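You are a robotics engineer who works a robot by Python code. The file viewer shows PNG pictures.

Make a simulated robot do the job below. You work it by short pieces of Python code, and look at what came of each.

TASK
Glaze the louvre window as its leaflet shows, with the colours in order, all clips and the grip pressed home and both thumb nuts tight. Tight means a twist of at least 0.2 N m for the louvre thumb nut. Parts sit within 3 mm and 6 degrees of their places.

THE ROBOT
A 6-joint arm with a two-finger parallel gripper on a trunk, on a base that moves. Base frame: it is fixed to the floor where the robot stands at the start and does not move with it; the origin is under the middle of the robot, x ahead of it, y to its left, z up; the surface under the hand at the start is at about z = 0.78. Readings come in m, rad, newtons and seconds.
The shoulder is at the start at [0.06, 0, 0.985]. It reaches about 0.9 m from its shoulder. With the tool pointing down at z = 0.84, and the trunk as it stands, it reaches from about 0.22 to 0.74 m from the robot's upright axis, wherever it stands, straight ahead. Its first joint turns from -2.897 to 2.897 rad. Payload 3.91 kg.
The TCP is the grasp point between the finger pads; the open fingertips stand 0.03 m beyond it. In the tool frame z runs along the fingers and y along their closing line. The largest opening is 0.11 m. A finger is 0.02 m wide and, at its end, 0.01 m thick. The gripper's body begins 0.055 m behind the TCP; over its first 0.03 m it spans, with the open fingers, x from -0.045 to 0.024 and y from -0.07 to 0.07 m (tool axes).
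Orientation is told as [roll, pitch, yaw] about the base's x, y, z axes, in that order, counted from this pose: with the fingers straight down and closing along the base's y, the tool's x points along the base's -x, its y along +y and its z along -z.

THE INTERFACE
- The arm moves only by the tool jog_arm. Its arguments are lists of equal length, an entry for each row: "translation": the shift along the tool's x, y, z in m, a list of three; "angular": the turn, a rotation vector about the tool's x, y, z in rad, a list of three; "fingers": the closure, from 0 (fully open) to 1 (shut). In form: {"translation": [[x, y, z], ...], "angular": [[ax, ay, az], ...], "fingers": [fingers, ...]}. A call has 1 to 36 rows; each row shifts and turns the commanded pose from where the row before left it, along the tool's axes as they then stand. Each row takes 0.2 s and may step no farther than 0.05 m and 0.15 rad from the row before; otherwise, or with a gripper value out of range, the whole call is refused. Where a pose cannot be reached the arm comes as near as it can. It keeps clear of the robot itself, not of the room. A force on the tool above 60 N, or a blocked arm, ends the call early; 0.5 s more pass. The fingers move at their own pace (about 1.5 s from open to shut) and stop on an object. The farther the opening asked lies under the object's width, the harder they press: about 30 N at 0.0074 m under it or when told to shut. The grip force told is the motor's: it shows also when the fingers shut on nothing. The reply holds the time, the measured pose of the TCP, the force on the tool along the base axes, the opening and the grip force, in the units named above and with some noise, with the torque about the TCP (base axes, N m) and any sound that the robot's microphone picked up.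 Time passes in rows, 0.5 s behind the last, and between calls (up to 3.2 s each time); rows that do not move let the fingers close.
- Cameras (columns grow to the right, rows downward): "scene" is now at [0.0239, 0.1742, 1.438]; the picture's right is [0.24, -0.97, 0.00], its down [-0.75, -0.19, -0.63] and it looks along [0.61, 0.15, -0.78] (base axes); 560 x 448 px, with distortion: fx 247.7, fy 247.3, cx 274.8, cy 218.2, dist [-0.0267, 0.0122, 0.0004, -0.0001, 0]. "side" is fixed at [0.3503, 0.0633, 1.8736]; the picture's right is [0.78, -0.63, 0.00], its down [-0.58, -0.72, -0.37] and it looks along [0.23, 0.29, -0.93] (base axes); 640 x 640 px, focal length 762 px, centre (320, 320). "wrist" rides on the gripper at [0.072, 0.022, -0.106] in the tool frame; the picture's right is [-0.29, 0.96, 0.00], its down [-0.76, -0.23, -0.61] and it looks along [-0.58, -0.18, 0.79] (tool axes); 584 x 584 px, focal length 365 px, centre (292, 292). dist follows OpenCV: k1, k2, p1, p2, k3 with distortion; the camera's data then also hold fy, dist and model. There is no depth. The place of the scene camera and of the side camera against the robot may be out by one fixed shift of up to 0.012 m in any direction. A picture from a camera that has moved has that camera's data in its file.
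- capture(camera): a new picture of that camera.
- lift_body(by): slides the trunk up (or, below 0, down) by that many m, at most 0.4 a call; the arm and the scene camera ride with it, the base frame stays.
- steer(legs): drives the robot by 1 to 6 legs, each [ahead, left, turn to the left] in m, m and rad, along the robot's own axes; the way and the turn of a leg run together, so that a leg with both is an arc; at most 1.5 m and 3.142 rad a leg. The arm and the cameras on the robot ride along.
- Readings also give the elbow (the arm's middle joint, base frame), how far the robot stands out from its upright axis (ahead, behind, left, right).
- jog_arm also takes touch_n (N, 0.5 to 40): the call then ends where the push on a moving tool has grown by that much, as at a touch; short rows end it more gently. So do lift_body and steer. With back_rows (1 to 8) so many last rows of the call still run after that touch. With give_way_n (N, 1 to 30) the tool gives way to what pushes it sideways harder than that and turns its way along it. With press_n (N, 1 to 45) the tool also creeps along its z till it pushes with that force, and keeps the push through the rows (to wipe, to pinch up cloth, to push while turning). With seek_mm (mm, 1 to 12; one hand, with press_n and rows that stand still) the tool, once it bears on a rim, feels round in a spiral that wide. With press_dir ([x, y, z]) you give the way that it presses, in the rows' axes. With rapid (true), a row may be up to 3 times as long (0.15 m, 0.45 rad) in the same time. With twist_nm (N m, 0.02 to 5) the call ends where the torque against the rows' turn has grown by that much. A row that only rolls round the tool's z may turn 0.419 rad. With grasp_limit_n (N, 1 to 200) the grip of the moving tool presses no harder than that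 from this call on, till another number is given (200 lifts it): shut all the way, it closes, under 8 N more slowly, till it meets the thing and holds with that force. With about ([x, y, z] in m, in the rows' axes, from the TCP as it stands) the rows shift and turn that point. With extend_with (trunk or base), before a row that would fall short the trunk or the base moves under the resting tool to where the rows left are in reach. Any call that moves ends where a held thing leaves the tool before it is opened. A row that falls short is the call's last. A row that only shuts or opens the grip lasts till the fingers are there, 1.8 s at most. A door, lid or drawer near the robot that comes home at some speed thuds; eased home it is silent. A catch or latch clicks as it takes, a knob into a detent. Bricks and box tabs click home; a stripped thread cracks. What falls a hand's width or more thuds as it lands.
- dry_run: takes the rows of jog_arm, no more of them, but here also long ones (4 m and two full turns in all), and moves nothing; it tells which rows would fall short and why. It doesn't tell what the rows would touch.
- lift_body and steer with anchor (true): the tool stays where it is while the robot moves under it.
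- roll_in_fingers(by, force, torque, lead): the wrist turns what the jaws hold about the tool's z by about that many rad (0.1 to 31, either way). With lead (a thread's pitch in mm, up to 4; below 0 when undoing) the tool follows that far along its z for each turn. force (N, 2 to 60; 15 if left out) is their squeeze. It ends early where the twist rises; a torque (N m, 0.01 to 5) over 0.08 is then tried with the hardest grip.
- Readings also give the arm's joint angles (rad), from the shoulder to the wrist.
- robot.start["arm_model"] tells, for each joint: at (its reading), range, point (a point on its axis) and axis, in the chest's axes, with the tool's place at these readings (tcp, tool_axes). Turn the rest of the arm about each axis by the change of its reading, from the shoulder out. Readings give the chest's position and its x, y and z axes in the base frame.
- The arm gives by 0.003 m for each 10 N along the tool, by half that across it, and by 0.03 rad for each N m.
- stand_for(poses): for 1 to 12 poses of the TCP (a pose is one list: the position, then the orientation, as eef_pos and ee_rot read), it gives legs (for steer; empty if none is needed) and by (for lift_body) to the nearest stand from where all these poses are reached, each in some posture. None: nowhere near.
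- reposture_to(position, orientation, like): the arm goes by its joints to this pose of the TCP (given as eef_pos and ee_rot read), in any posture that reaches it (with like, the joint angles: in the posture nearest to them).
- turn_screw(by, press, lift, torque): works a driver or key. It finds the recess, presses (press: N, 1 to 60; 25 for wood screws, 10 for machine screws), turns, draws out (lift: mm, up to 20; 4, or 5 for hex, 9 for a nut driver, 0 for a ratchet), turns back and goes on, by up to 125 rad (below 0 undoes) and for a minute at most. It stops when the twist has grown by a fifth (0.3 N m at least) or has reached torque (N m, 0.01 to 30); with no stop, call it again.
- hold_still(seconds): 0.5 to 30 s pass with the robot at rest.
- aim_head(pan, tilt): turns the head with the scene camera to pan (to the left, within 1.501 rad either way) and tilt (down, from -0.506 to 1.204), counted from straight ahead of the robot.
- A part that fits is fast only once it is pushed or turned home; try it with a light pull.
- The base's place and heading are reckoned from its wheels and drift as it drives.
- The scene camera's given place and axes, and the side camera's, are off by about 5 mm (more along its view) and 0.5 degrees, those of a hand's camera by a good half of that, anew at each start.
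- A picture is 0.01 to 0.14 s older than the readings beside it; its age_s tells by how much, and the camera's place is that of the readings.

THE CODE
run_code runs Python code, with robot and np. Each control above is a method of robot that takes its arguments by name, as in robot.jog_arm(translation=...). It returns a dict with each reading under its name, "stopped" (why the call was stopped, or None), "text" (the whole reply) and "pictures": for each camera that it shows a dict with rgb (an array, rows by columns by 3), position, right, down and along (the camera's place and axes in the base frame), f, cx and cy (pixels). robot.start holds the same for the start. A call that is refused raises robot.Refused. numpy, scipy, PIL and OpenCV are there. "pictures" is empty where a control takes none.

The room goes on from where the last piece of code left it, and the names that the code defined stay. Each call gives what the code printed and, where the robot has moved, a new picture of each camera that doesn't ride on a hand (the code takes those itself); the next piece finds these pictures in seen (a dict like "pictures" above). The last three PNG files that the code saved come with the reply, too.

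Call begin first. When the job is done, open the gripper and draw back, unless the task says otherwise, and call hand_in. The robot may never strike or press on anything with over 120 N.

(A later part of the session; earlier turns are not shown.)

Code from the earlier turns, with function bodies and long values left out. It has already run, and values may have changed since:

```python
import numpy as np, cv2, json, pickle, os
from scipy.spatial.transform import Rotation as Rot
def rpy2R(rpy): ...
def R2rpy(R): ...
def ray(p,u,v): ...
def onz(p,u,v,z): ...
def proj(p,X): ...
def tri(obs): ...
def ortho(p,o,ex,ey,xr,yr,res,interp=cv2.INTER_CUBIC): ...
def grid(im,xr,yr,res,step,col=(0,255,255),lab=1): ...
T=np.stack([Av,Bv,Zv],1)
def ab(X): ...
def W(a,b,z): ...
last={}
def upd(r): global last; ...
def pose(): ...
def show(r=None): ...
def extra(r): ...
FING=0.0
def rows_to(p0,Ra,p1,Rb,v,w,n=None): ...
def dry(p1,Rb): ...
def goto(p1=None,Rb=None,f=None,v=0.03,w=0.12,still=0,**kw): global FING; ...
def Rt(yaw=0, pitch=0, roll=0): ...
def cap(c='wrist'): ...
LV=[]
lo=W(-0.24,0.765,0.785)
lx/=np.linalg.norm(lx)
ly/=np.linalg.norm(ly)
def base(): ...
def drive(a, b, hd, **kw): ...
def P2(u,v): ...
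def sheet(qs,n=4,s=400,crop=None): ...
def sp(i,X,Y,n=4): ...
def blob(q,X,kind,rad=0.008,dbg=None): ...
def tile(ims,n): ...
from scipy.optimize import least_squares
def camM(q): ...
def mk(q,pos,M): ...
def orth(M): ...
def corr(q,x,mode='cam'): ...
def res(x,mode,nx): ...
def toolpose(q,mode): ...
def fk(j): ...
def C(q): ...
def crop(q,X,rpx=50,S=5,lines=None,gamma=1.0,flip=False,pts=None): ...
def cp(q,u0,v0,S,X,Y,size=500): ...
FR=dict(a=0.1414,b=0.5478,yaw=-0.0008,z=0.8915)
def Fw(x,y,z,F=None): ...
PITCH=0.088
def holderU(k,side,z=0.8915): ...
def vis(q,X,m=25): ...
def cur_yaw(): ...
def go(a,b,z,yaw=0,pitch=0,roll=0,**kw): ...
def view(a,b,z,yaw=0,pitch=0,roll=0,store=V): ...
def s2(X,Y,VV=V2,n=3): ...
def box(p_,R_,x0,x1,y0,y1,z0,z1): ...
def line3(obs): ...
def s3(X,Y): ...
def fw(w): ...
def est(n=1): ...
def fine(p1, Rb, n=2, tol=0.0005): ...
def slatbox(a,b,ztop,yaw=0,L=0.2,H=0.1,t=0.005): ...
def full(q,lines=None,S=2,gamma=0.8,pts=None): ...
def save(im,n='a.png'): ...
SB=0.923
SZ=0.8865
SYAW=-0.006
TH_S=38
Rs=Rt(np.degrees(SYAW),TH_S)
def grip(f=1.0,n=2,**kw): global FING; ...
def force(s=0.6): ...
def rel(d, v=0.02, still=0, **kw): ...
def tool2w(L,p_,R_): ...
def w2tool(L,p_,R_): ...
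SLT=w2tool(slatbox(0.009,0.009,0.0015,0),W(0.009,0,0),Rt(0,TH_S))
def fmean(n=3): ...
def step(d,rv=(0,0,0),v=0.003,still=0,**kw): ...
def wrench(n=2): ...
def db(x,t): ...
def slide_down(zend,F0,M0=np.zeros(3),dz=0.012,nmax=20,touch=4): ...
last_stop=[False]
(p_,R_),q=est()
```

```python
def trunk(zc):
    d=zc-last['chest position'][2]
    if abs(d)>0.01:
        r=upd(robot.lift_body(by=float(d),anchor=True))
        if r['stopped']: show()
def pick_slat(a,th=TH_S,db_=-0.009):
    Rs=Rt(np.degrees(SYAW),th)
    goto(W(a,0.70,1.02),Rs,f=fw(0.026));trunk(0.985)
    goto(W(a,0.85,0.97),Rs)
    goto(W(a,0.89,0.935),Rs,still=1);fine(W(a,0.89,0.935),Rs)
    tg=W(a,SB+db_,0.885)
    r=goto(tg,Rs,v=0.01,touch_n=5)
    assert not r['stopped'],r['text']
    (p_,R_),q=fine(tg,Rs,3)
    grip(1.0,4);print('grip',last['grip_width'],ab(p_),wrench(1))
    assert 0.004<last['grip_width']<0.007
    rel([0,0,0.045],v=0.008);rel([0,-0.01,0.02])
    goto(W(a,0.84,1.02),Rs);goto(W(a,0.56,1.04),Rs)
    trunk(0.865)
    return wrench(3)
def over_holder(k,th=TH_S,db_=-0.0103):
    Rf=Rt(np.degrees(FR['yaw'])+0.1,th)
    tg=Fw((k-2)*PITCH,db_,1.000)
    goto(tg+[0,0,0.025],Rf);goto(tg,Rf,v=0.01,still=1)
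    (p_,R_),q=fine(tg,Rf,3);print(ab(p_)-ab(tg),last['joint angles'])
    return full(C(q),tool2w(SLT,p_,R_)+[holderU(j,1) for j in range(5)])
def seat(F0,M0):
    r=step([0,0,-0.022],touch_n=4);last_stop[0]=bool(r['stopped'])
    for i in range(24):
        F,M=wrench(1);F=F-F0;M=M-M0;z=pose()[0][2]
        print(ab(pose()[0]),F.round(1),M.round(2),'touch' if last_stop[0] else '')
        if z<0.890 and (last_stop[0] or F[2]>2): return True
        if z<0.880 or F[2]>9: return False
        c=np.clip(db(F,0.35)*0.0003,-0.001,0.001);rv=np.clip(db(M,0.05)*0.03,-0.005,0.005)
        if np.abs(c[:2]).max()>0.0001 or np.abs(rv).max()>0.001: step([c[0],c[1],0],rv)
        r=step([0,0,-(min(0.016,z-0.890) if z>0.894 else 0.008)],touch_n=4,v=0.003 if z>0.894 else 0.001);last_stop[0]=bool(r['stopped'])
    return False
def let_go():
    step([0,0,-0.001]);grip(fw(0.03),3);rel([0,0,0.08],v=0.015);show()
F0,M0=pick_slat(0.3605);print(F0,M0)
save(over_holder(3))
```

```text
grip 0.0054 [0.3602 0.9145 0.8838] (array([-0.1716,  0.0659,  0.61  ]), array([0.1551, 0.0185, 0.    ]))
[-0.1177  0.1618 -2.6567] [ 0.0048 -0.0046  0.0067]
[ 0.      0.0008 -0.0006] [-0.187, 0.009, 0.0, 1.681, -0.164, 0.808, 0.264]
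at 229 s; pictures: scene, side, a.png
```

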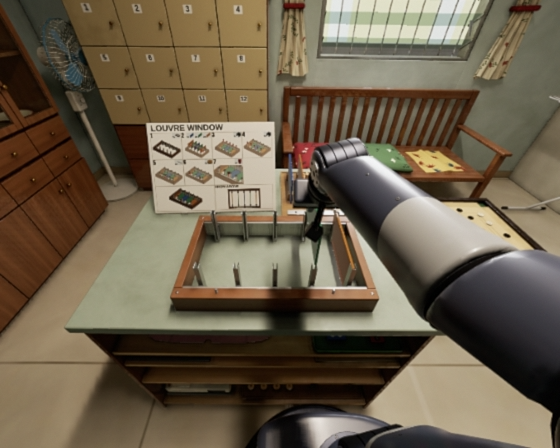

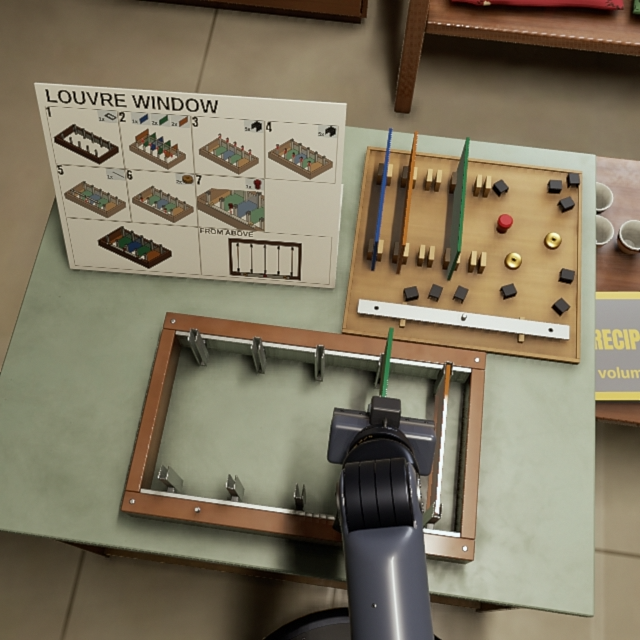

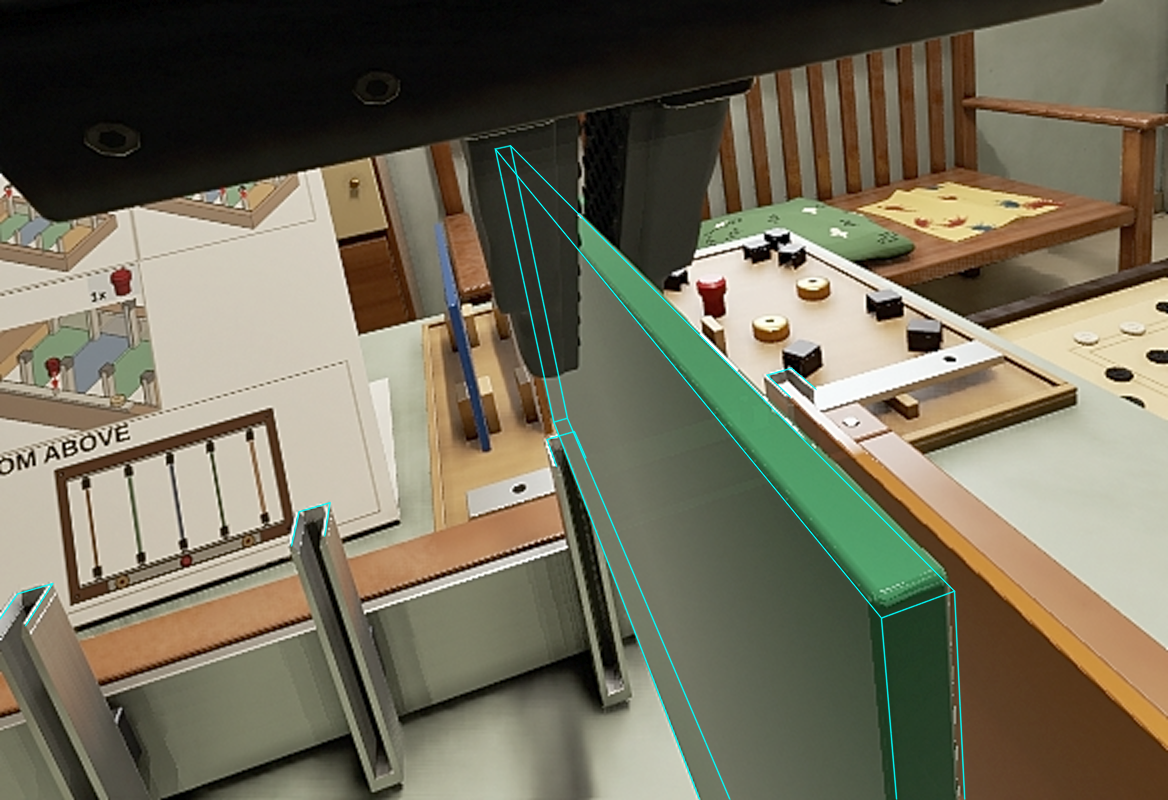

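```python
ok=seat(F0,M0);print(ok)
if ok:
    let_go()
    goto(W(0.28,0.6,1.02),Rs)
    F0,M0=pick_slat(0.3207);print(F0,M0)
    save(over_holder(1))
```

```text
[0.2293 0.5365 0.9857] [0.3 0.9 0.6] [-0.05  0.   -0.02] touch
[0.2293 0.5372 0.9861] [0.1 0.8 0.5] [ 0.03 -0.04  0.05] touch
[0.2278 0.5366 0.9698] [1.3 1.7 0.9] [ 0.12 -0.08 -0.11] 
[0.2302 0.5386 0.9545] [-0.5  0.3  0.2] [-0.03  0.03 -0.1 ] 
[0.2299 0.5377 0.9378] [-1.6 -0.1 -0.6] [-0.01  0.1  -0.04] 
[0.229  0.5369 0.9226] [ 1.   0.3 -0.2] [-0.02 -0.05 -0.08] 
[0.2291 0.5376 0.9059] [ 2.   0.8 -0.6] [-0.06  0.   -0.07] touch
[0.2276 0.5376 0.8991] [1.  1.4 0.6] [ 0.01  0.   -0.04] touch
[0.2282 0.5378 0.8905] [ 0.3 -0.2 -0.4] [-0.04 -0.03 -0.02] 
[0.2295 0.5374 0.8869] [-0.2 -0.2  0.2] [-0.   -0.01  0.02] touch
True
t259 abz [0.2294 0.5373 0.9648] rpy [ -0.1 -38.   90.1] F [-0.5  0.2 -0.1] M [-0.05  0.01  0.03] w 0.0302 0.2 stop None joints allow a turn about the tool's z of: [2.618, -3.316]
grip 0.0054 [0.3196 0.9143 0.8846] (array([-0.6905, -0.3518,  0.53  ]), array([0.2036, 0.0552, 0.03  ]))
[ 0.2543  0.1816 -2.7667] [-0.0374 -0.0105 -0.0033]
[-0.0003 -0.0008 -0.0006] [-0.661, 0.209, 0.0, 1.487, -0.482, 0.948, 0.84]
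at 291 s; pictures: scene, side, a.png
```

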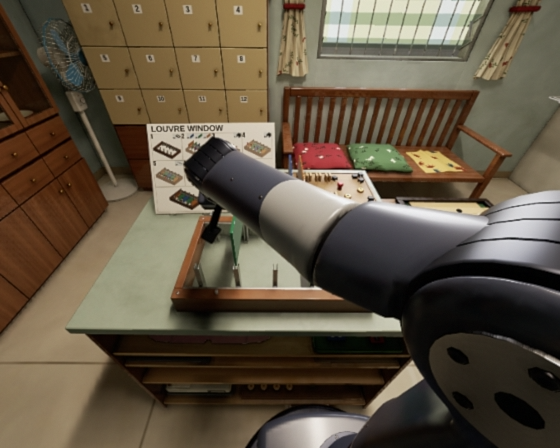

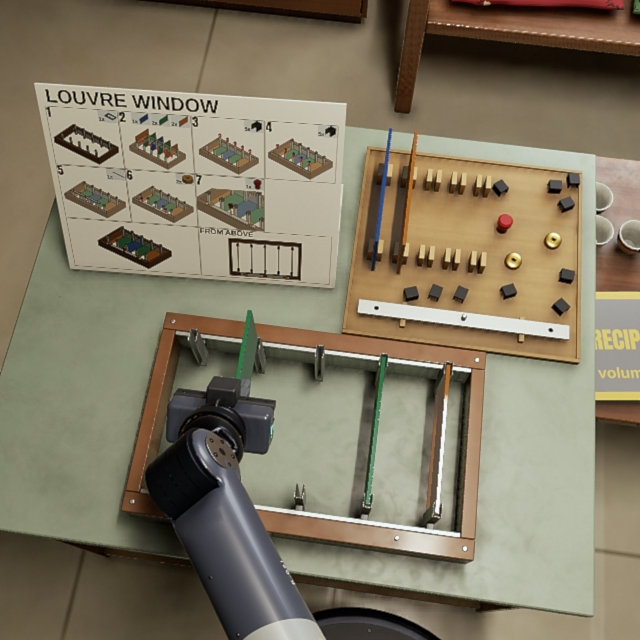

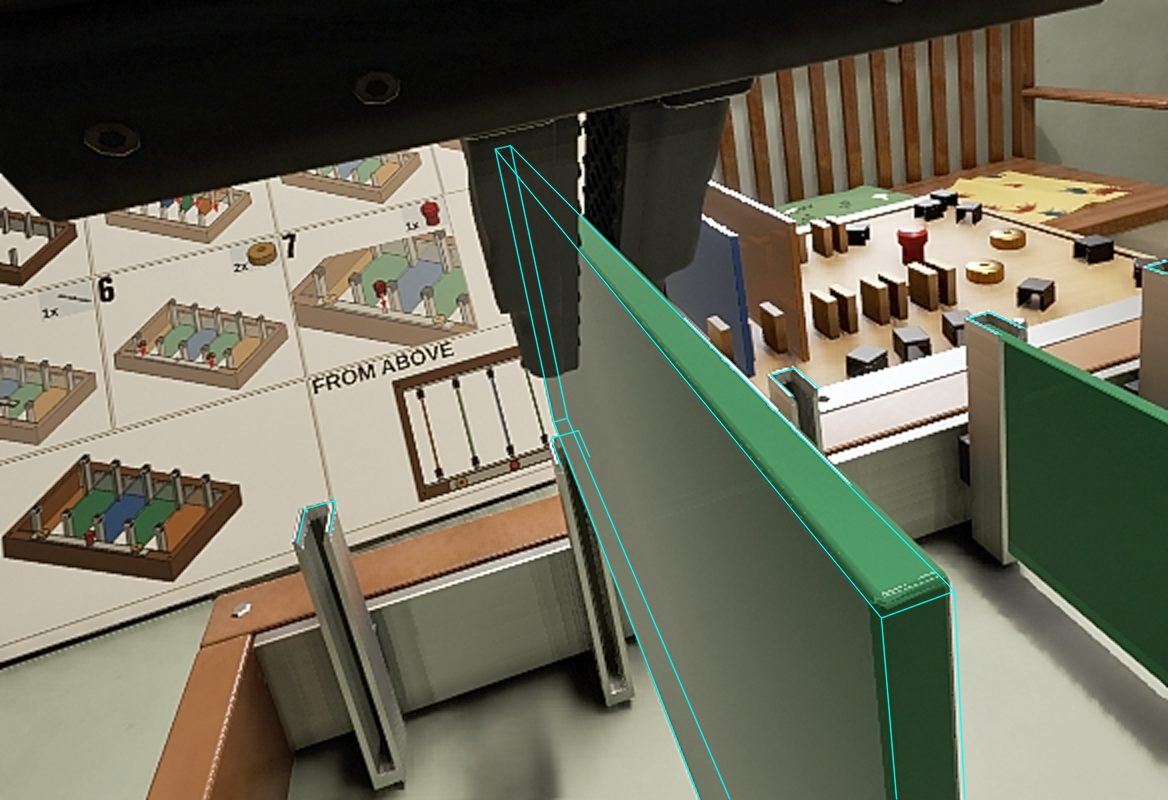

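```python
step([0,0.001,0])
ok=seat(F0,M0);print(ok)
if ok:
    let_go()
    goto(W(0.2,0.58,1.02),Rs)
    F0,M0=pick_slat(0.2409);print(F0,M0)
    save(over_holder(0,db_=-0.0095)[200:,200:1100])
```

```text
[0.0537 0.539  0.9785] [-0.7 -0.3 -0.1] [-0.03  0.1  -0.02] 
[0.0518 0.5408 0.9627] [ 2.4 -0.1 -0.5] [-0.02 -0.18 -0.18] touch
[0.0522 0.5403 0.9457] [-1.  -0.3 -0.1] [ 0.03  0.03 -0.09] 
[0.0531 0.5394 0.9309] [-1.9 -0.5 -0.2] [ 0.03  0.12 -0.1 ] 
[0.0533 0.5383 0.9151] [-0.2 -0.4 -0.3] [-0.    0.01  0.  ] 
[0.0532 0.5402 0.9012] [-0.5 -2.2 -0.8] [-0.1  -0.01 -0.02] touch
[0.0535 0.5395 0.8924] [-0.4  0.   0.2] [ 0.01  0.04 -0.02] touch
[0.0525 0.5401 0.8897] [1.1 0.4 0.2] [ 0.03 -0.03 -0.01] touch
True
t316 abz [0.0534 0.5392 0.9684] rpy [ -0.2 -38.1  90.1] F [-0.1 -0.  -1. ] M [ 0.02 -0.03 -0.02] w 0.0302 0.1 stop None joints allow a turn about the tool's z of: [2.094, -3.84]
grip 0.005 [0.2419 0.915  0.8848] (array([-2.0989,  0.1819,  0.41  ]), array([0.1386, 0.1029, 0.1   ]))
[-0.0642  0.102  -2.69  ] [-0.0192  0.0136 -0.0067]
[-0.      0.0001 -0.0003] [-0.819, 0.372, 0.0, 1.278, -0.539, 1.072, 0.983]
at 349 s; pictures: scene, side, a.png
```

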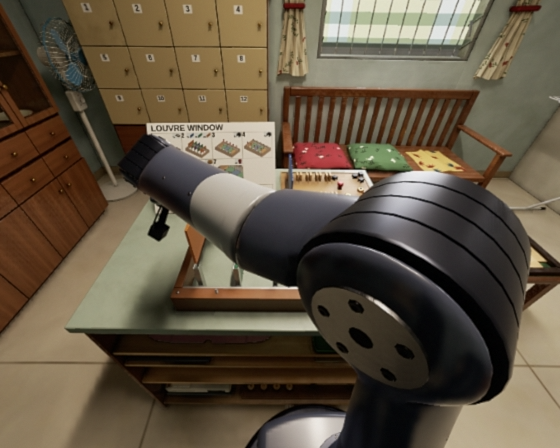

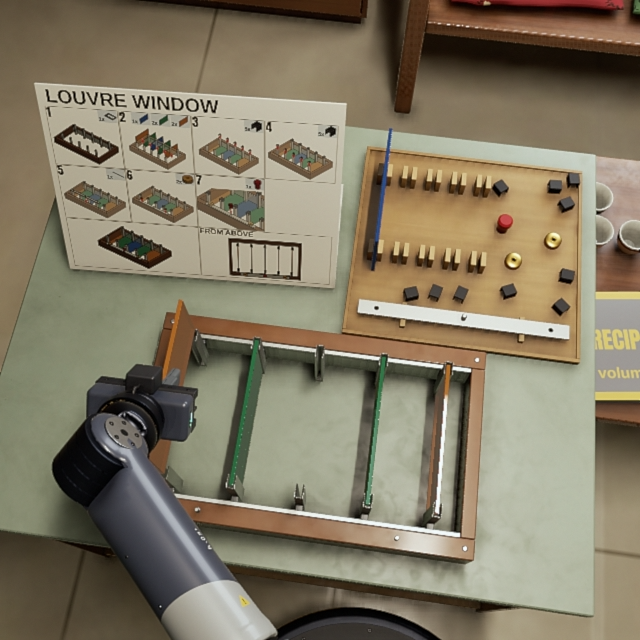

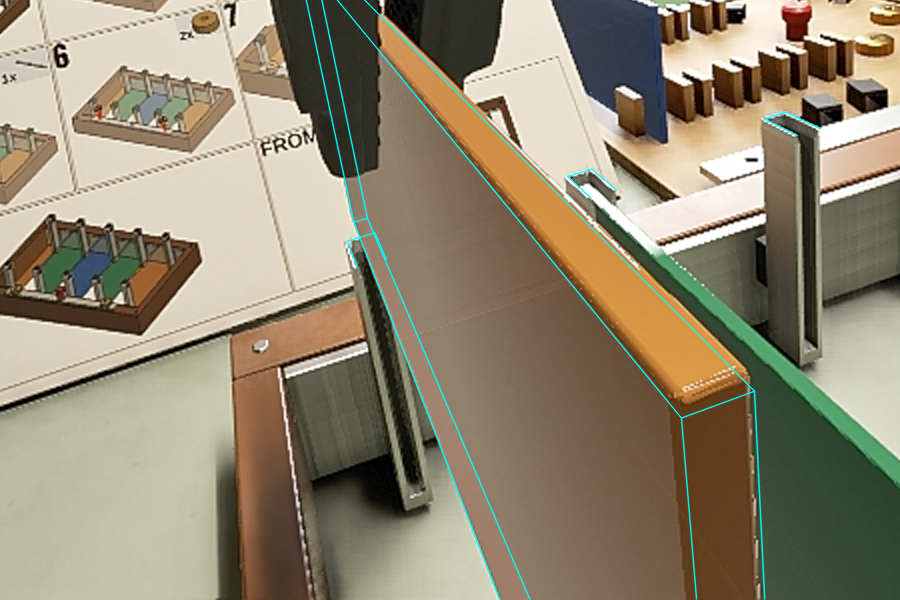

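```python
def seat(F0,M0,zs=0.8865):
    r=step([0,0,-0.022],touch_n=5);last_stop[0]=bool(r['stopped'])
    for i in range(24):
        F,M=wrench(1);F=F-F0;M=M-M0;z=pose()[0][2]
        print(ab(pose()[0]),F.round(1),M.round(2),'touch' if last_stop[0] else '')
        if z<zs+0.0015 and (last_stop[0] or F[2]>2): return True
        if z<zs-0.006 or F[2]>9: return False
        c=np.clip(db(F,0.35)*0.0003,-0.001,0.001);rv=np.clip(db(M,0.05)*0.03,-0.005,0.005)
        if np.abs(c[:2]).max()>0.0001 or np.abs(rv).max()>0.001: step([c[0],c[1],0],rv)
        r=step([0,0,-(min(0.016,z-zs-0.003) if z>zs+0.007 else 0.008)],touch_n=5,v=0.003 if z>zs+0.007 else 0.001);last_stop[0]=bool(r['stopped'])
    return False
step([0,-0.0007,0])
ok=seat(F0,M0);print(ok)
if ok:
    let_go()
    goto(W(0.2,0.58,1.02),Rs,f=fw(0.02));goto(W(0.22,0.70,1.02),Rs);trunk(0.985)
    for th in (48,55):
        print(th,dry(W(0.2,0.895,0.89),Rt(0,th)))
    goto(W(0.2007,0.82,0.96),Rs);(p_,R_),q=est()
    le=[W(0.1448,0.788,0.7845),W(0.1407,0.878,0.9434),W(0.139,0.935,1.045)]
    save(full(C(q),slatbox(0.2007,SB,SZ,SYAW)+[le]))
```

```text
[-0.0354  0.5398  0.9775] [ 0.1 -0.2 -0.3] [-0.01  0.03 -0.03] 
[-0.0353  0.5378  0.9627] [ 0.1 -0.5 -0.2] [0.   0.   0.04] 
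[-0.0352  0.5383  0.9459] [ 0.4 -0.1 -0.3] [-0.01 -0.    0.01] 
[-0.0362  0.5381  0.9321] [ 0.5 -0.1  0.2] [0.02 0.   0.04] 
[-0.0357  0.5393  0.9149] [0.3 0.  0.1] [ 0.03 -0.01  0.07] 
[-0.0353  0.5374  0.9052] [ 2.  -1.2 -0.8] [-0.01 -0.04  0.08] touch
[-0.0343  0.5378  0.8893] [-0.2  0.  -0.1] [-0.05  0.04  0.07] 
[-0.0344  0.5391  0.8865] [-0.2 -0.6  2. ] [-0.49 -0.03  0.03] touch
True
t373 abz [-0.0341  0.5386  0.9656] rpy [ -0.1 -38.   89.9] F [ 0.6  0.4 -0.8] M [ 0.03 -0.01 -0.02] w 0.0304 0.0 stop None joints allow a turn about the tool's z of: [1.92, -4.014]
48 every row is in reach
55 every row is in reach
at 381 s; pictures: scene, side, a.png
```

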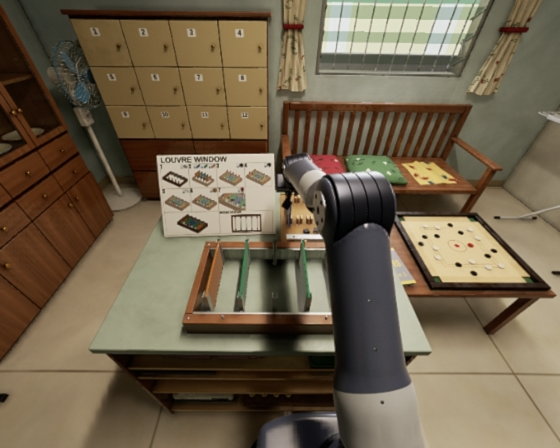

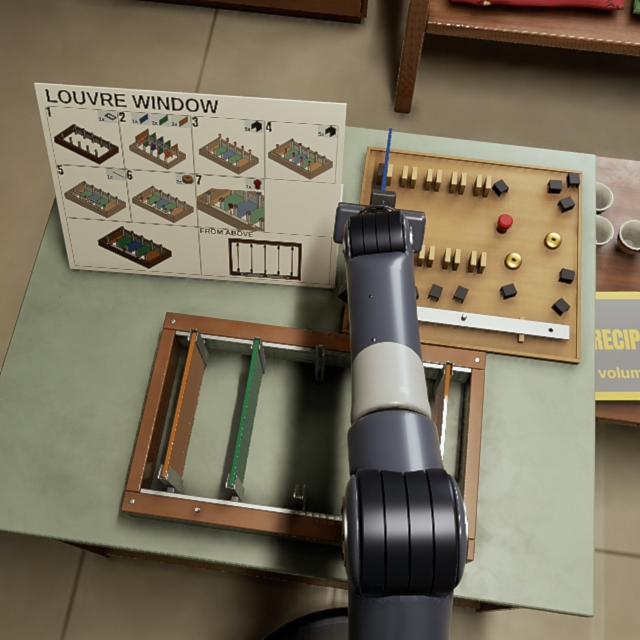

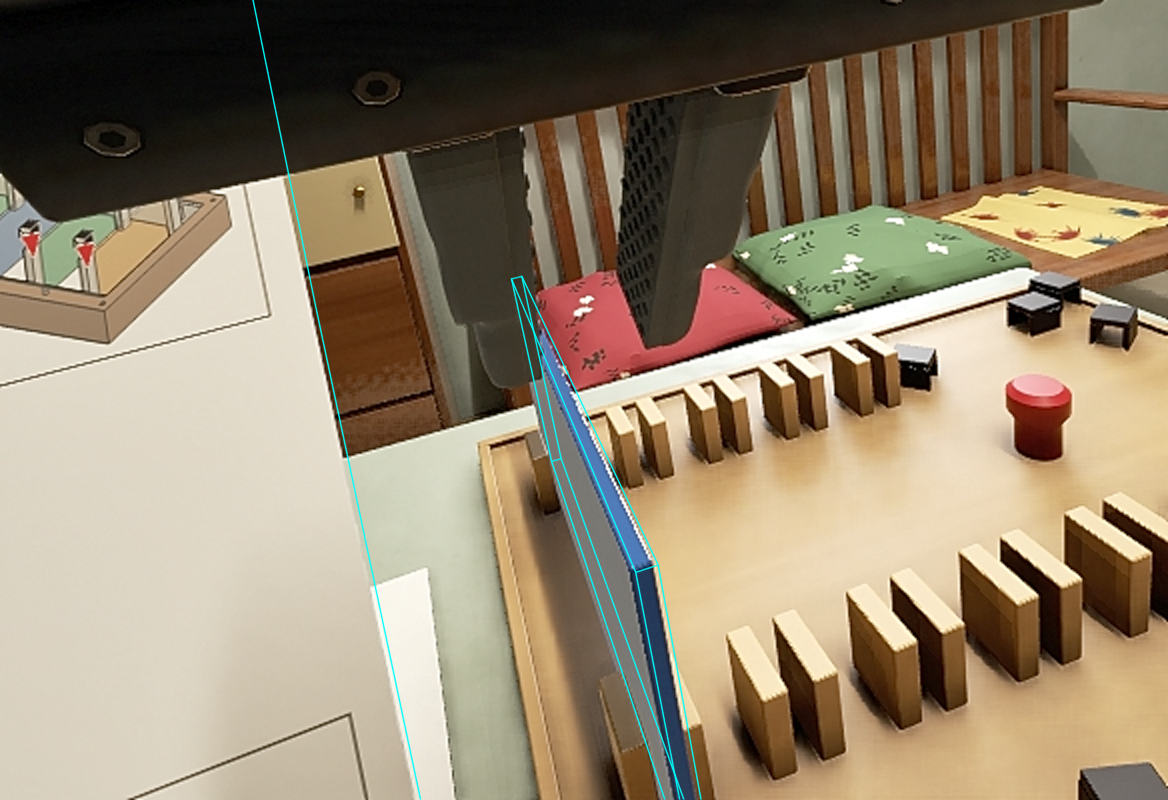

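```python
a=0.2004;th=50;Rs50=Rt(np.degrees(SYAW),th)
goto(W(a,0.84,0.94),Rs50,still=1);fine(W(a,0.84,0.94),Rs50)
tg=W(a,0.890,0.885)
r=goto(tg,Rs50,v=0.008,touch_n=3);show()
assert not r['stopped']
(p_,R_),q=fine(tg,Rs50,3);print(ab(p_),wrench(1))
grip(1.0,4);print('grip',last['grip_width'],wrench(1))
(pg,Rg),qg=est();print(ab(pg))
SLT50=w2tool(slatbox(0.0,0.033,0.0015,0),W(0,0,0),Rt(0,th))
rel([0,0,0.045],v=0.008);rel([0,-0.01,0.02])
goto(W(a,0.82,1.02),Rs50);goto(W(a,0.70,1.04),Rs50);trunk(0.82);goto(W(0.1414,0.53,1.04),Rs50)
F0,M0=wrench(3);print(F0,M0)
SLT38=SLT;SLT=SLT50
save(over_holder(2,th=50,db_=-0.0338))
```

```text
t386 abz [0.1992 0.8896 0.8859] rpy [ -0.3 -50.1  90. ] F [-0.4  0.1  0.4] M [-0.04 -0.01 -0.03] w 0.0202 0.0 stop None joints allow a turn about the tool's z of: [2.618, -3.316]
[0.2009 0.8899 0.8863] (array([-0.074 , -0.1365, -0.07  ]), array([-0.0218,  0.0206,  0.    ]))
grip 0.0054 (array([-0.938 ,  0.4053,  0.25  ]), array([-0.0141, -0.0004,  0.09  ]))
[0.201  0.8896 0.8862]
[ 0.1575  0.0162 -2.7733] [-0.1043  0.0207 -0.01  ]
[ 0.0003  0.0001 -0.0004] [-0.531, -0.059, 0.0, 1.698, -0.578, 0.787, 0.789]
at 407 s; pictures: scene, side, a.png
```

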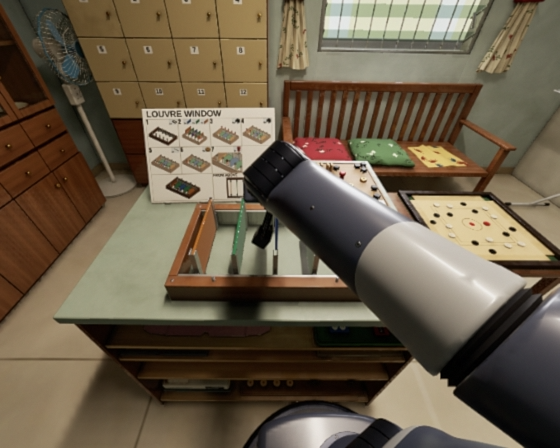

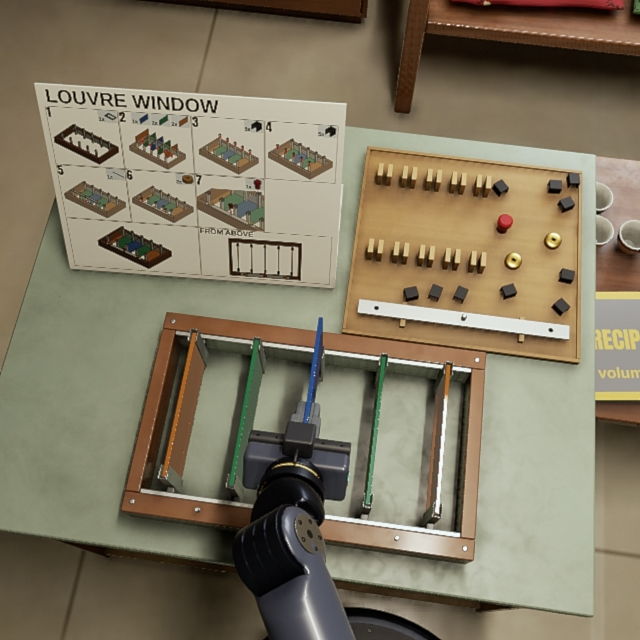

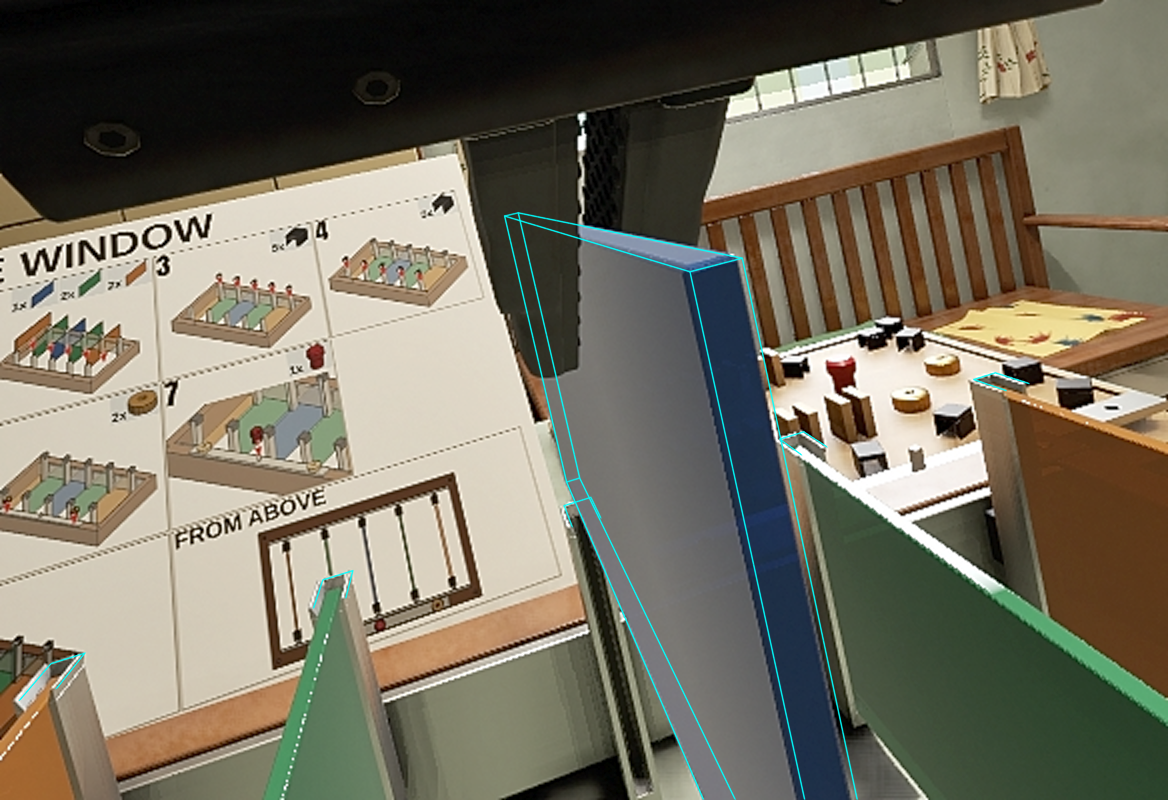

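```python
print(dry(pose()[0]-[0,0,0.115],pose()[1]))
ok=seat(F0,M0,zs=0.8875);print(ok)
if ok:
    let_go()
    goto(W(0.2,0.55,1.03),Rt(0,20));trunk(0.985)
    V4=[]
    view(0.30,0.765,0.90,0,10,store=V4)
    save(full(C(V4[0])))
```

```text
every row is in reach
[0.1417 0.5141 0.9768] [-1.7 -0.3 -0. ] [ 0.    0.15 -0.03] 
[0.1422 0.5134 0.9625] [-0.3  0.1 -0.2] [ 0.01 -0.02  0.05] 
[0.1427 0.5151 0.944 ] [-1.2  0.1  0.1] [-0.01  0.05 -0.12] 
[0.1418 0.5143 0.9306] [ 0.1 -0.1  0.1] [-0.02  0.01 -0.02] 
[0.1418 0.5146 0.9139] [-1.1 -0.1  0.1] [-0.03  0.04  0.  ] 
[0.1403 0.5134 0.8982] [1.  0.  0.3] [ 0.02 -0.14 -0.04] 
[0.1407 0.513  0.8897] [ 0.1 -0.3  0.2] [ 0.01 -0.09  0.03] 
[0.1408 0.514  0.8879] [ 0.3 -0.4  1.6] [-0.1  -0.09  0.04] touch
True
t431 abz [0.1418 0.5125 0.9658] rpy [  0.2 -50.1  89.9] F [ 0.1 -0.4 -1. ] M [0.03 0.06 0.  ] w 0.0304 0.1 stop None joints allow a turn about the tool's z of: [2.094, -3.84]
at 438 s; pictures: scene, side, a.png
```

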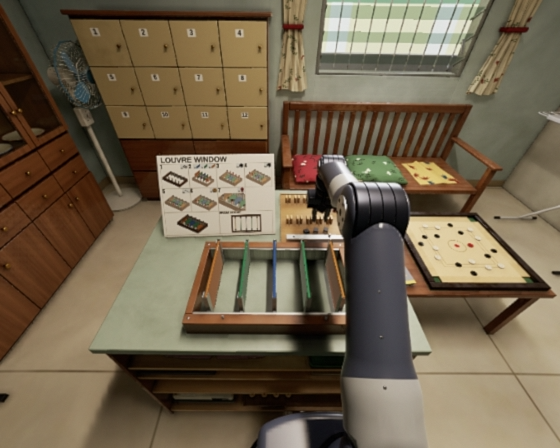

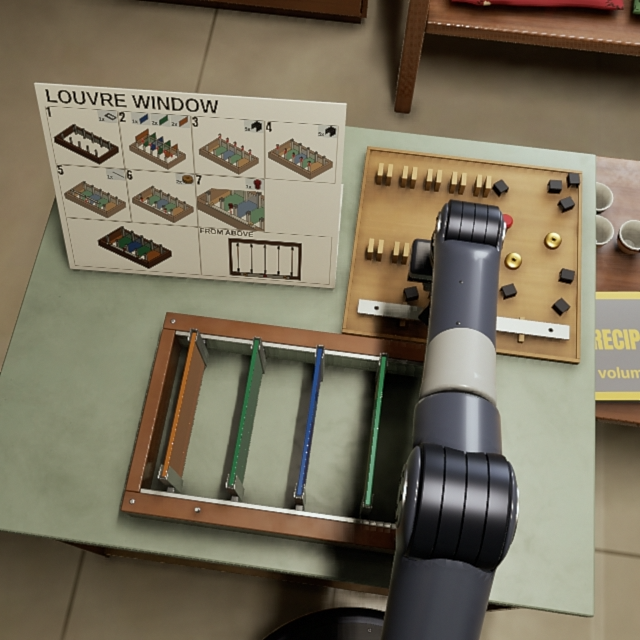

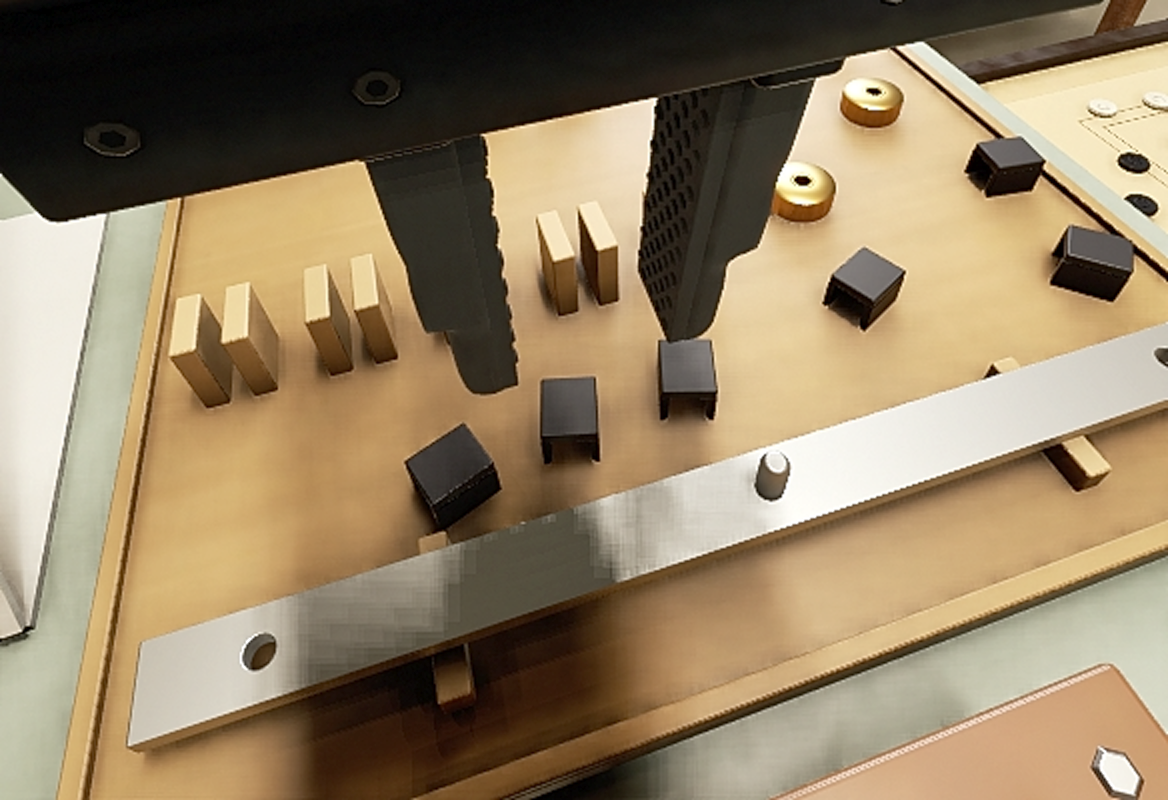

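```python
grip(0,3)
for v in [(0.34,0.79,0.88,-25,15),(0.36,0.79,0.88,60,10),(0.44,0.80,0.87,35,20),(0.46,0.82,0.875,0,30),(0.47,0.80,0.88,85,15)]:
    print(dry(W(*v[:3]),Rt(*v[3:]))[:60],end='; ')
    view(*v,store=V4)
save(sheet(V4,3,584))
```

```text
every row is in reach; every row is in reach; every row is in reach; every row is in reach; would fall short: row 9, 10, 11 (row 9: joint 3 at its end (; t451 abz [0.466  0.7995 0.878 ] rpy [ -2.7 -17.8 156.3] F [0.3 0.9 0.2] M [-0.04  0.01 -0.01] w 0.1101 0.0 stop None out of reach, approached as far as the arm can: row 11 (row 11: joint 3 at its end (1 is at the shoulder); short by 0.001 m and 0.087 rad) | joints allow a turn about the tool's z of: [4.363, -1.396]
at 451 s; pictures: scene, side, a.png
```

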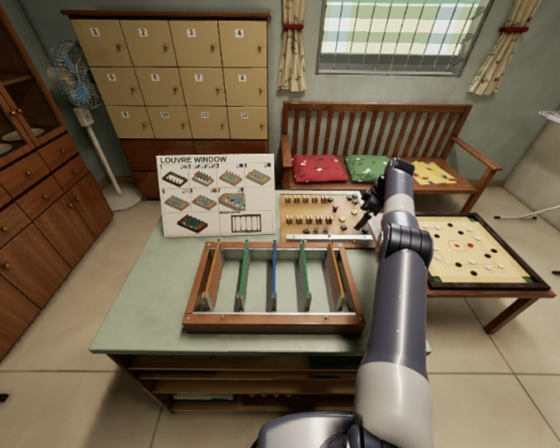

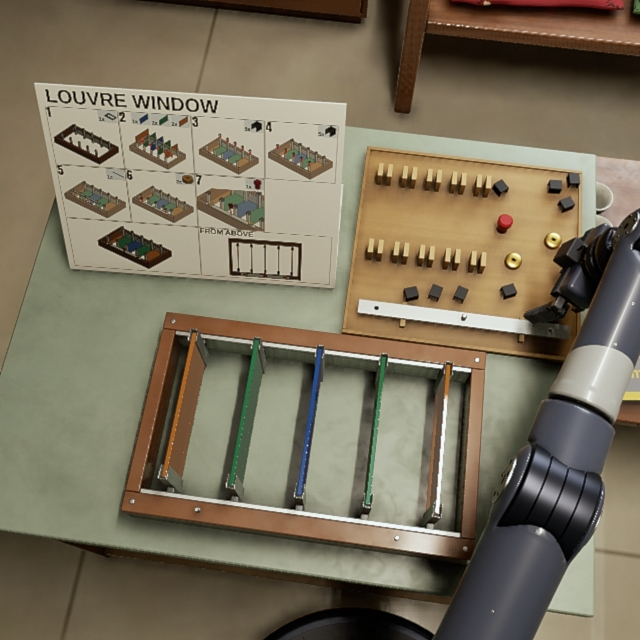

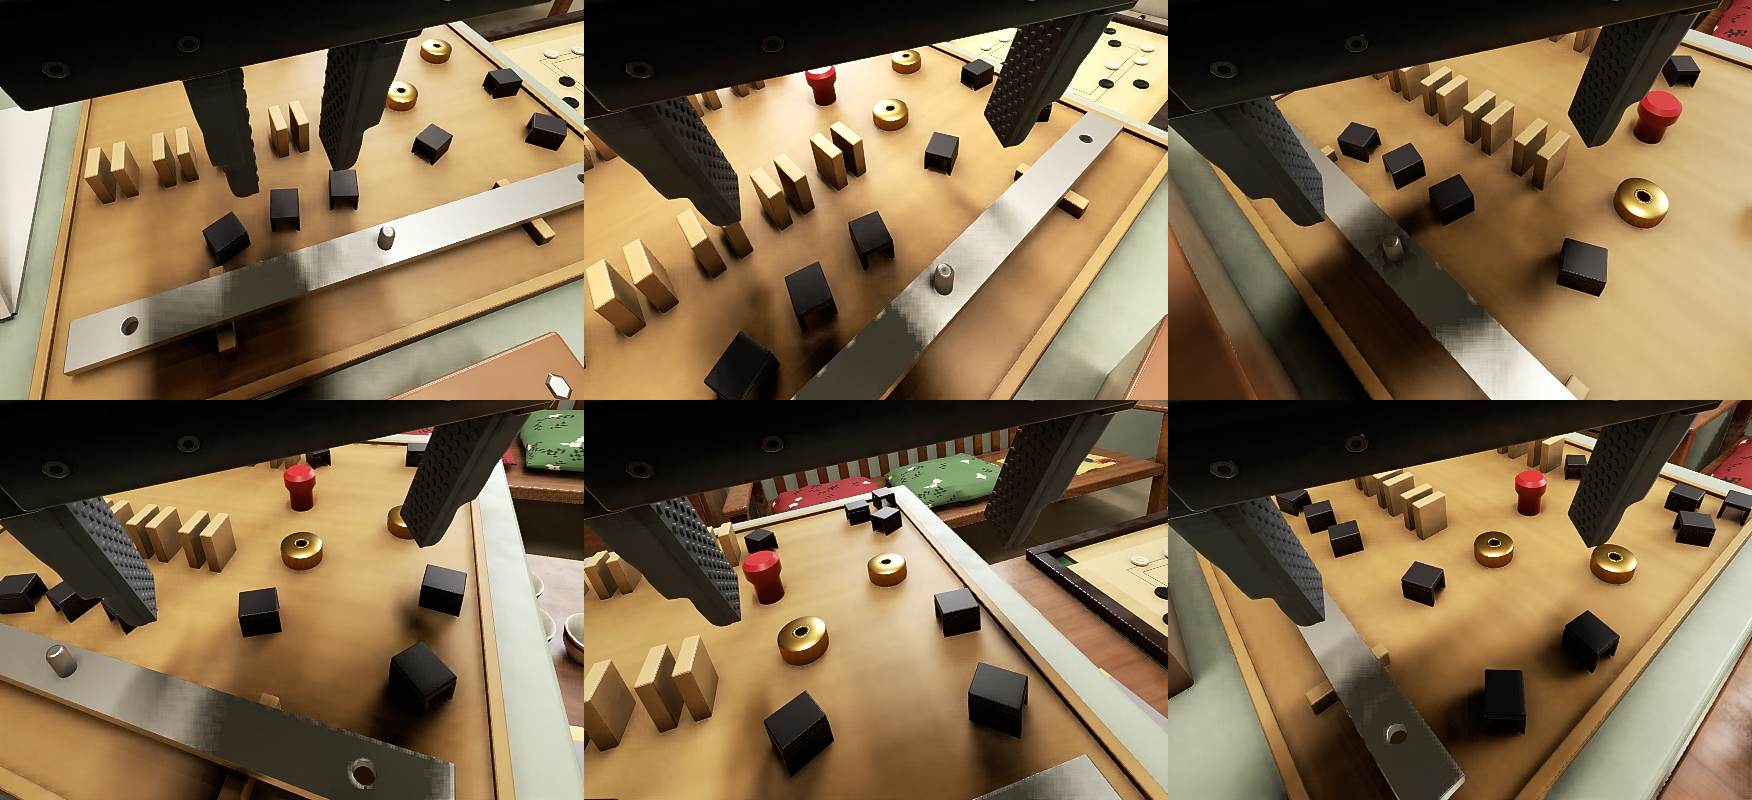

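```python
def s4(X,Y): return s2(X,Y,V4)
CL={}
for k,o in dict(c0=[(226,230),(737,363),(1358,133)],c1=[(284,202),(808,283),(1404,157)],c2=[(343,182),(869,229),(1451,190)],c3=[(433,137),(943,144),(1582,255),(258,602),(796,718),(1424,576)],c4=[(547,123),(421,668),(1000,682),(1505,688)],c5=[(503,77),(977,68),(444,579),(957,601),(1591,630)]).items():
    X,e=tri([s4(*xy) for xy in o]);CL[k]=X;print(k,ab(X),np.abs(e).max())
o=[crop(C(V4[i]),CL[k]-[0,0,0.006],42,6,gamma=0.45,flip=True) for i,k in [(0,'c1'),(0,'c2'),(1,'c3'),(5,'c3'),(4,'c3'),(5,'c5')]]
save(tile(o,3))
save(crop(LV[1],lo+lx*0.27+ly*0.251,28,12,gamma=0.6,flip=True),'b.png')
```

```text
c0 [0.2639 0.7903 0.8023] 3.4
c1 [0.3011 0.7979 0.8015] 2.6
c2 [0.3394 0.7994 0.8023] 1.7
c3 [0.4121 0.8144 0.8016] 2.8
c4 [0.4926 0.7992 0.8023] 3.7
c5 [0.5004 0.853  0.8011] 2.5
at 451 s; pictures: a.png, b.png
```

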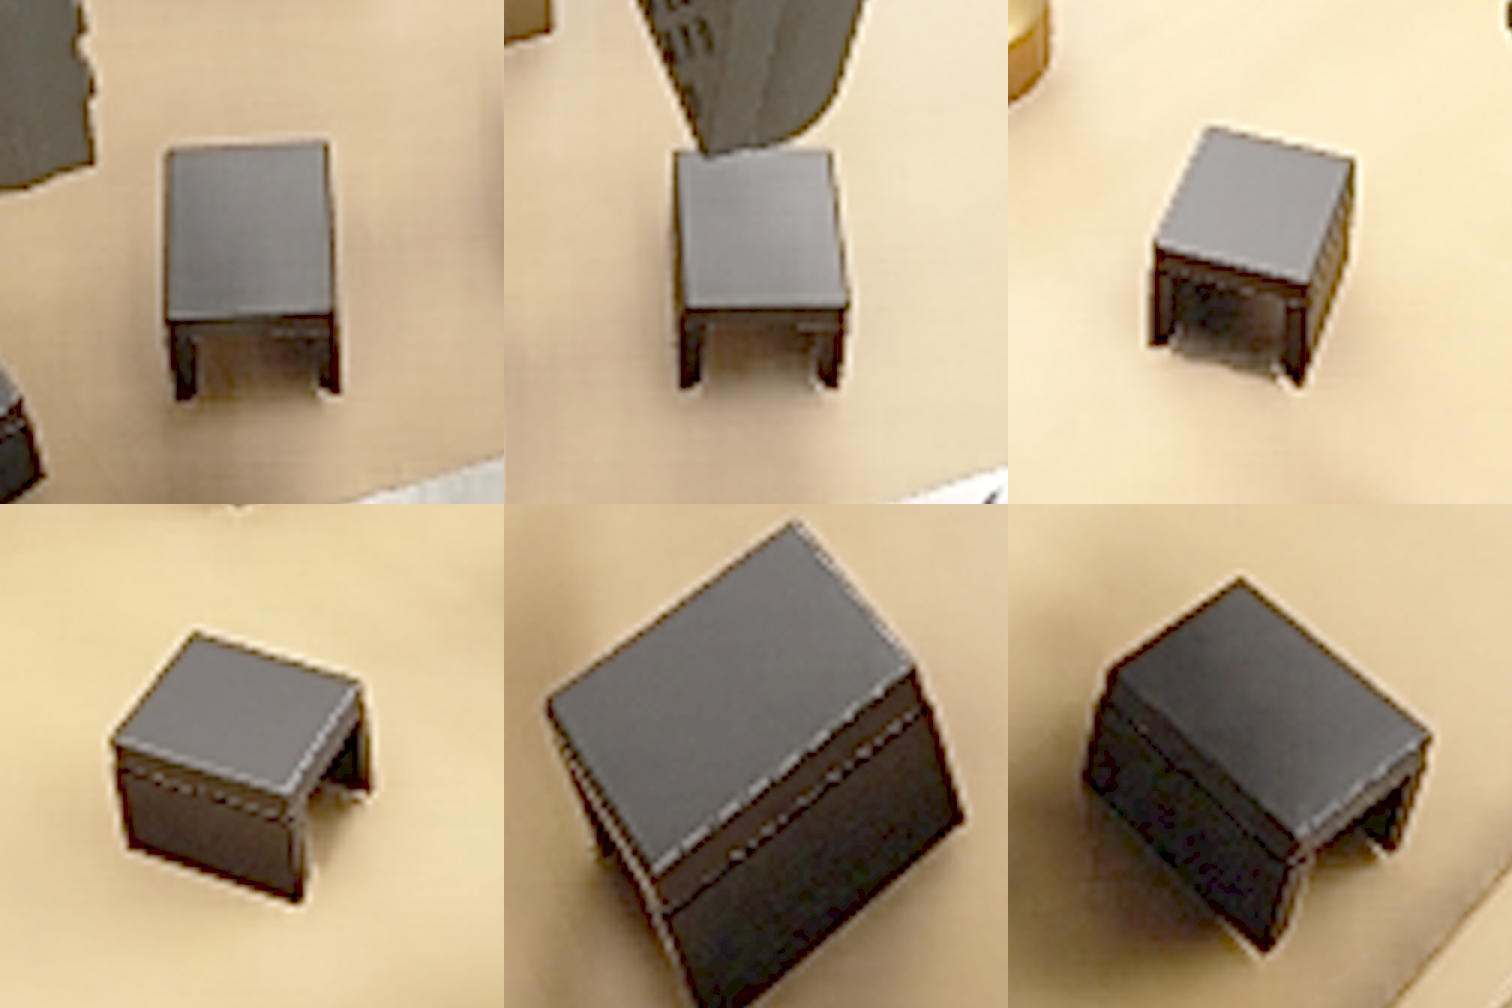

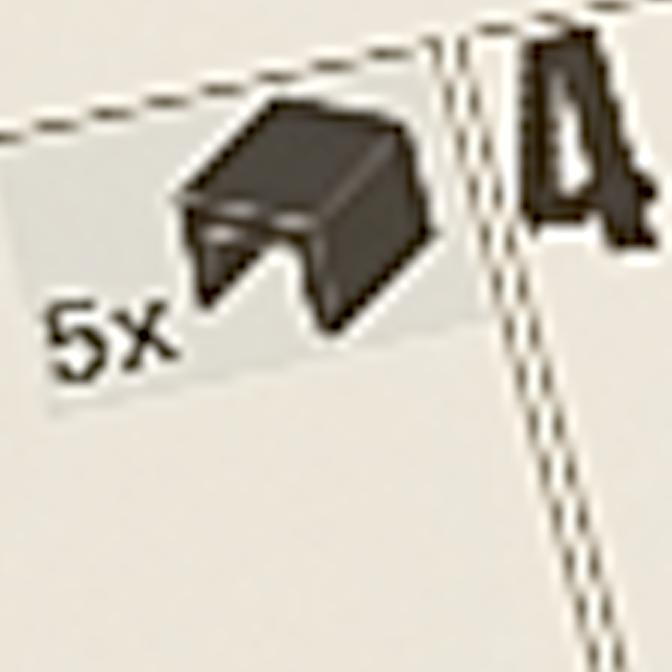

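```python
from scipy.ndimage import map_coordinates
from scipy.spatial import ConvexHull
def clip_corners(c,Rm,dims):
    Wd,L,H=dims
    return np.array([c+Rm@np.array([sx*Wd/2,sy*L/2,-H*t]) for t in (0,1) for sx,sy in ((-1,-1),(1,-1),(1,1),(-1,1))])
CE=[(0,1),(1,2),(2,3),(3,0),(0,4),(1,5),(2,6),(3,7),(5,6),(7,4)]
def clip_edges_meas(q,K,rng=4.0,ns=7):
    uv=proj(q,K);h=ConvexHull(uv).vertices;he={frozenset((h[i],h[(i+1)%len(h)])) for i in range(len(h))}
    img=q['rgb'].astype(float);ch=img[...,0]-0.5*img[...,2];cen=uv.mean(0);out=[]
    for i,j in CE:
        if frozenset((i,j)) not in he: continue
        d=uv[j]-uv[i];ln=np.linalg.norm(d)
        if ln<5: continue
        n=np.array([-d[1],d[0]])/ln
        if n@(uv[i]-cen)<0: n=-n
        for t in np.linspace(0.18,0.82,ns if ln>14 else 3):
            x=uv[i]+t*d;ss=np.arange(-rng-1.5,rng+1.51,0.25)
            if not(8<x[0]<576 and 8<x[1]<345-0.19*x[0]): continue
            pr=map_coordinates(ch,[x[1]+ss*n[1],x[0]+ss*n[0]],order=1)
            g=pr[6:]-pr[:-6];sg=(ss[6:]+ss[:-6])/2;m=np.argmax(g)
            if g[m]<22 or m in(0,len(g)-1) or pr[m]>60: continue
            w=np.clip(g[max(0,m-4):m+5]-0.5*g[m],0,None);s_=(w*sg[max(0,m-4):m+5]).sum()/w.sum()
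            out.append((i,j,x+s_*n,n))
    return out
def edge_res(q,K,ms):
    uv=proj(q,K);r=[]
    for i,j,x,n in ms:
        d=uv[j]-uv[i];nn=np.array([-d[1],d[0]]);nn/=np.linalg.norm(nn);nn*=np.sign(nn@n);r.append(nn@(x-uv[i]))
    return np.array(r)
def Rz(y): return T@Rot.from_euler('z',y).as_matrix()
CD=np.array([0.0165,0.020,0.015]);ZT=0.802
def fit_clip(qs,a,b,yaws=None,z=None,dims=None,freez=False):
    dims=CD if dims is None else dims;z=z or ZT;best=None
    for y0 in (np.radians(np.arange(0,180,15)) if yaws is None else yaws):
        x=np.array([a,b,y0,z])
        for rng in (5,3,2):
            Kf=lambda x:clip_corners(W(x[0],x[1],x[3]),Rz(x[2]),dims)
            ms=[clip_edges_meas(q,Kf(x),rng) if vis(q,W(*x[[0,1,3]]),15) else [] for q in qs]
            if sum(map(len,ms))<8: break
            f=lambda x:np.concatenate([edge_res(q,Kf(x),m) for q,m in zip(qs,ms) if m]+[[(x[3]-z)/(0.003 if freez else 0.00005)]])
            s=least_squares(f,x,loss='cauchy',f_scale=0.7,x_scale=[.001,.001,.05,.001]);x=s.x
        else:
            sc=np.sum(np.exp(-s.fun**2/(2*0.8**2)))
            if best is None or sc>best[0]: best=(sc,x,np.median(abs(s.fun)),len(s.fun))
    return best
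Q4=[C(q) for q in V4];CP={}
for k in CL:
    bst=fit_clip(Q4,*ab(CL[k])[:2]);CP[k]=bst[1];print(k,bst[0].round(),bst[1][:2],np.degrees(bst[1][2]).round(1),bst[2].round(2),bst[3])
# joint refinement of the size with a shift for each picture
ks=list(CP)
for it in range(3):
    if it==0: x=np.concatenate([CD,[ZT]]+[CP[k][:3] for k in ks]+[np.zeros(3*len(Q4))])
    def parts(x):
        for i,q in enumerate(Q4):
            sh=x[4+3*len(ks)+3*i:][:3]
            for j,k in enumerate(ks):
                y=x[4+3*j:7+3*j];yield q,clip_corners(W(y[0],y[1],x[3])+sh,Rz(y[2]),x[:3])
    ms=[clip_edges_meas(q,K,2) if vis(q,K.mean(0),15) else [] for q,K in parts(x)]
    f=lambda x:np.concatenate([edge_res(q,K,m) for (q,K),m in zip(parts(x),ms) if m]+[x[4+3*len(ks):]/0.0005*0.5])
    s=least_squares(f,x,loss='cauchy',f_scale=0.5,x_scale=0.001);x=s.x
print(x[:4],np.median(abs(s.fun)),x[4+3*len(ks):].reshape(-1,3)*1000)
for j,k in enumerate(ks): CP[k]=x[4+3*j:7+3*j];print(k,CP[k][:2],np.degrees(CP[k][2]).round(1))
CD=x[:3].copy();ZT=x[3]
```

```text
c0 39.0 [0.2627 0.7909] 111.4 0.36 62
c1 71.0 [0.3003 0.7963] -17.6 0.55 112
c2 60.0 [0.3388 0.7992] -17.6 0.84 104
c3 118.0 [0.4124 0.8134] 114.5 0.34 162
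c4 81.0 [0.4927 0.7986] 47.1 0.46 122
c5 72.0 [0.5004 0.8525] 82.5 0.29 84
[0.0168 0.0197 0.0153 0.8029] 0.10572244936550691 [[-0.2199 -0.1642 -0.7344]
 [ 0.0745  1.2897  0.007 ]
 [-0.04   -0.2246 -0.4871]
 [ 0.001   0.2835  1.0301]
 [ 0.1243  0.0962  0.3595]
 [ 0.0332 -0.1541  0.0424]]
c0 [0.2637 0.7894] 111.6
c1 [0.3008 0.7962] -15.1
c2 [0.3395 0.7985] -18.4
c3 [0.4123 0.8135] 115.1
c4 [0.4927 0.7983] 46.1
c5 [0.5005 0.8516] 82.6
at 451 s; pictures: none, as the robot has not moved
```

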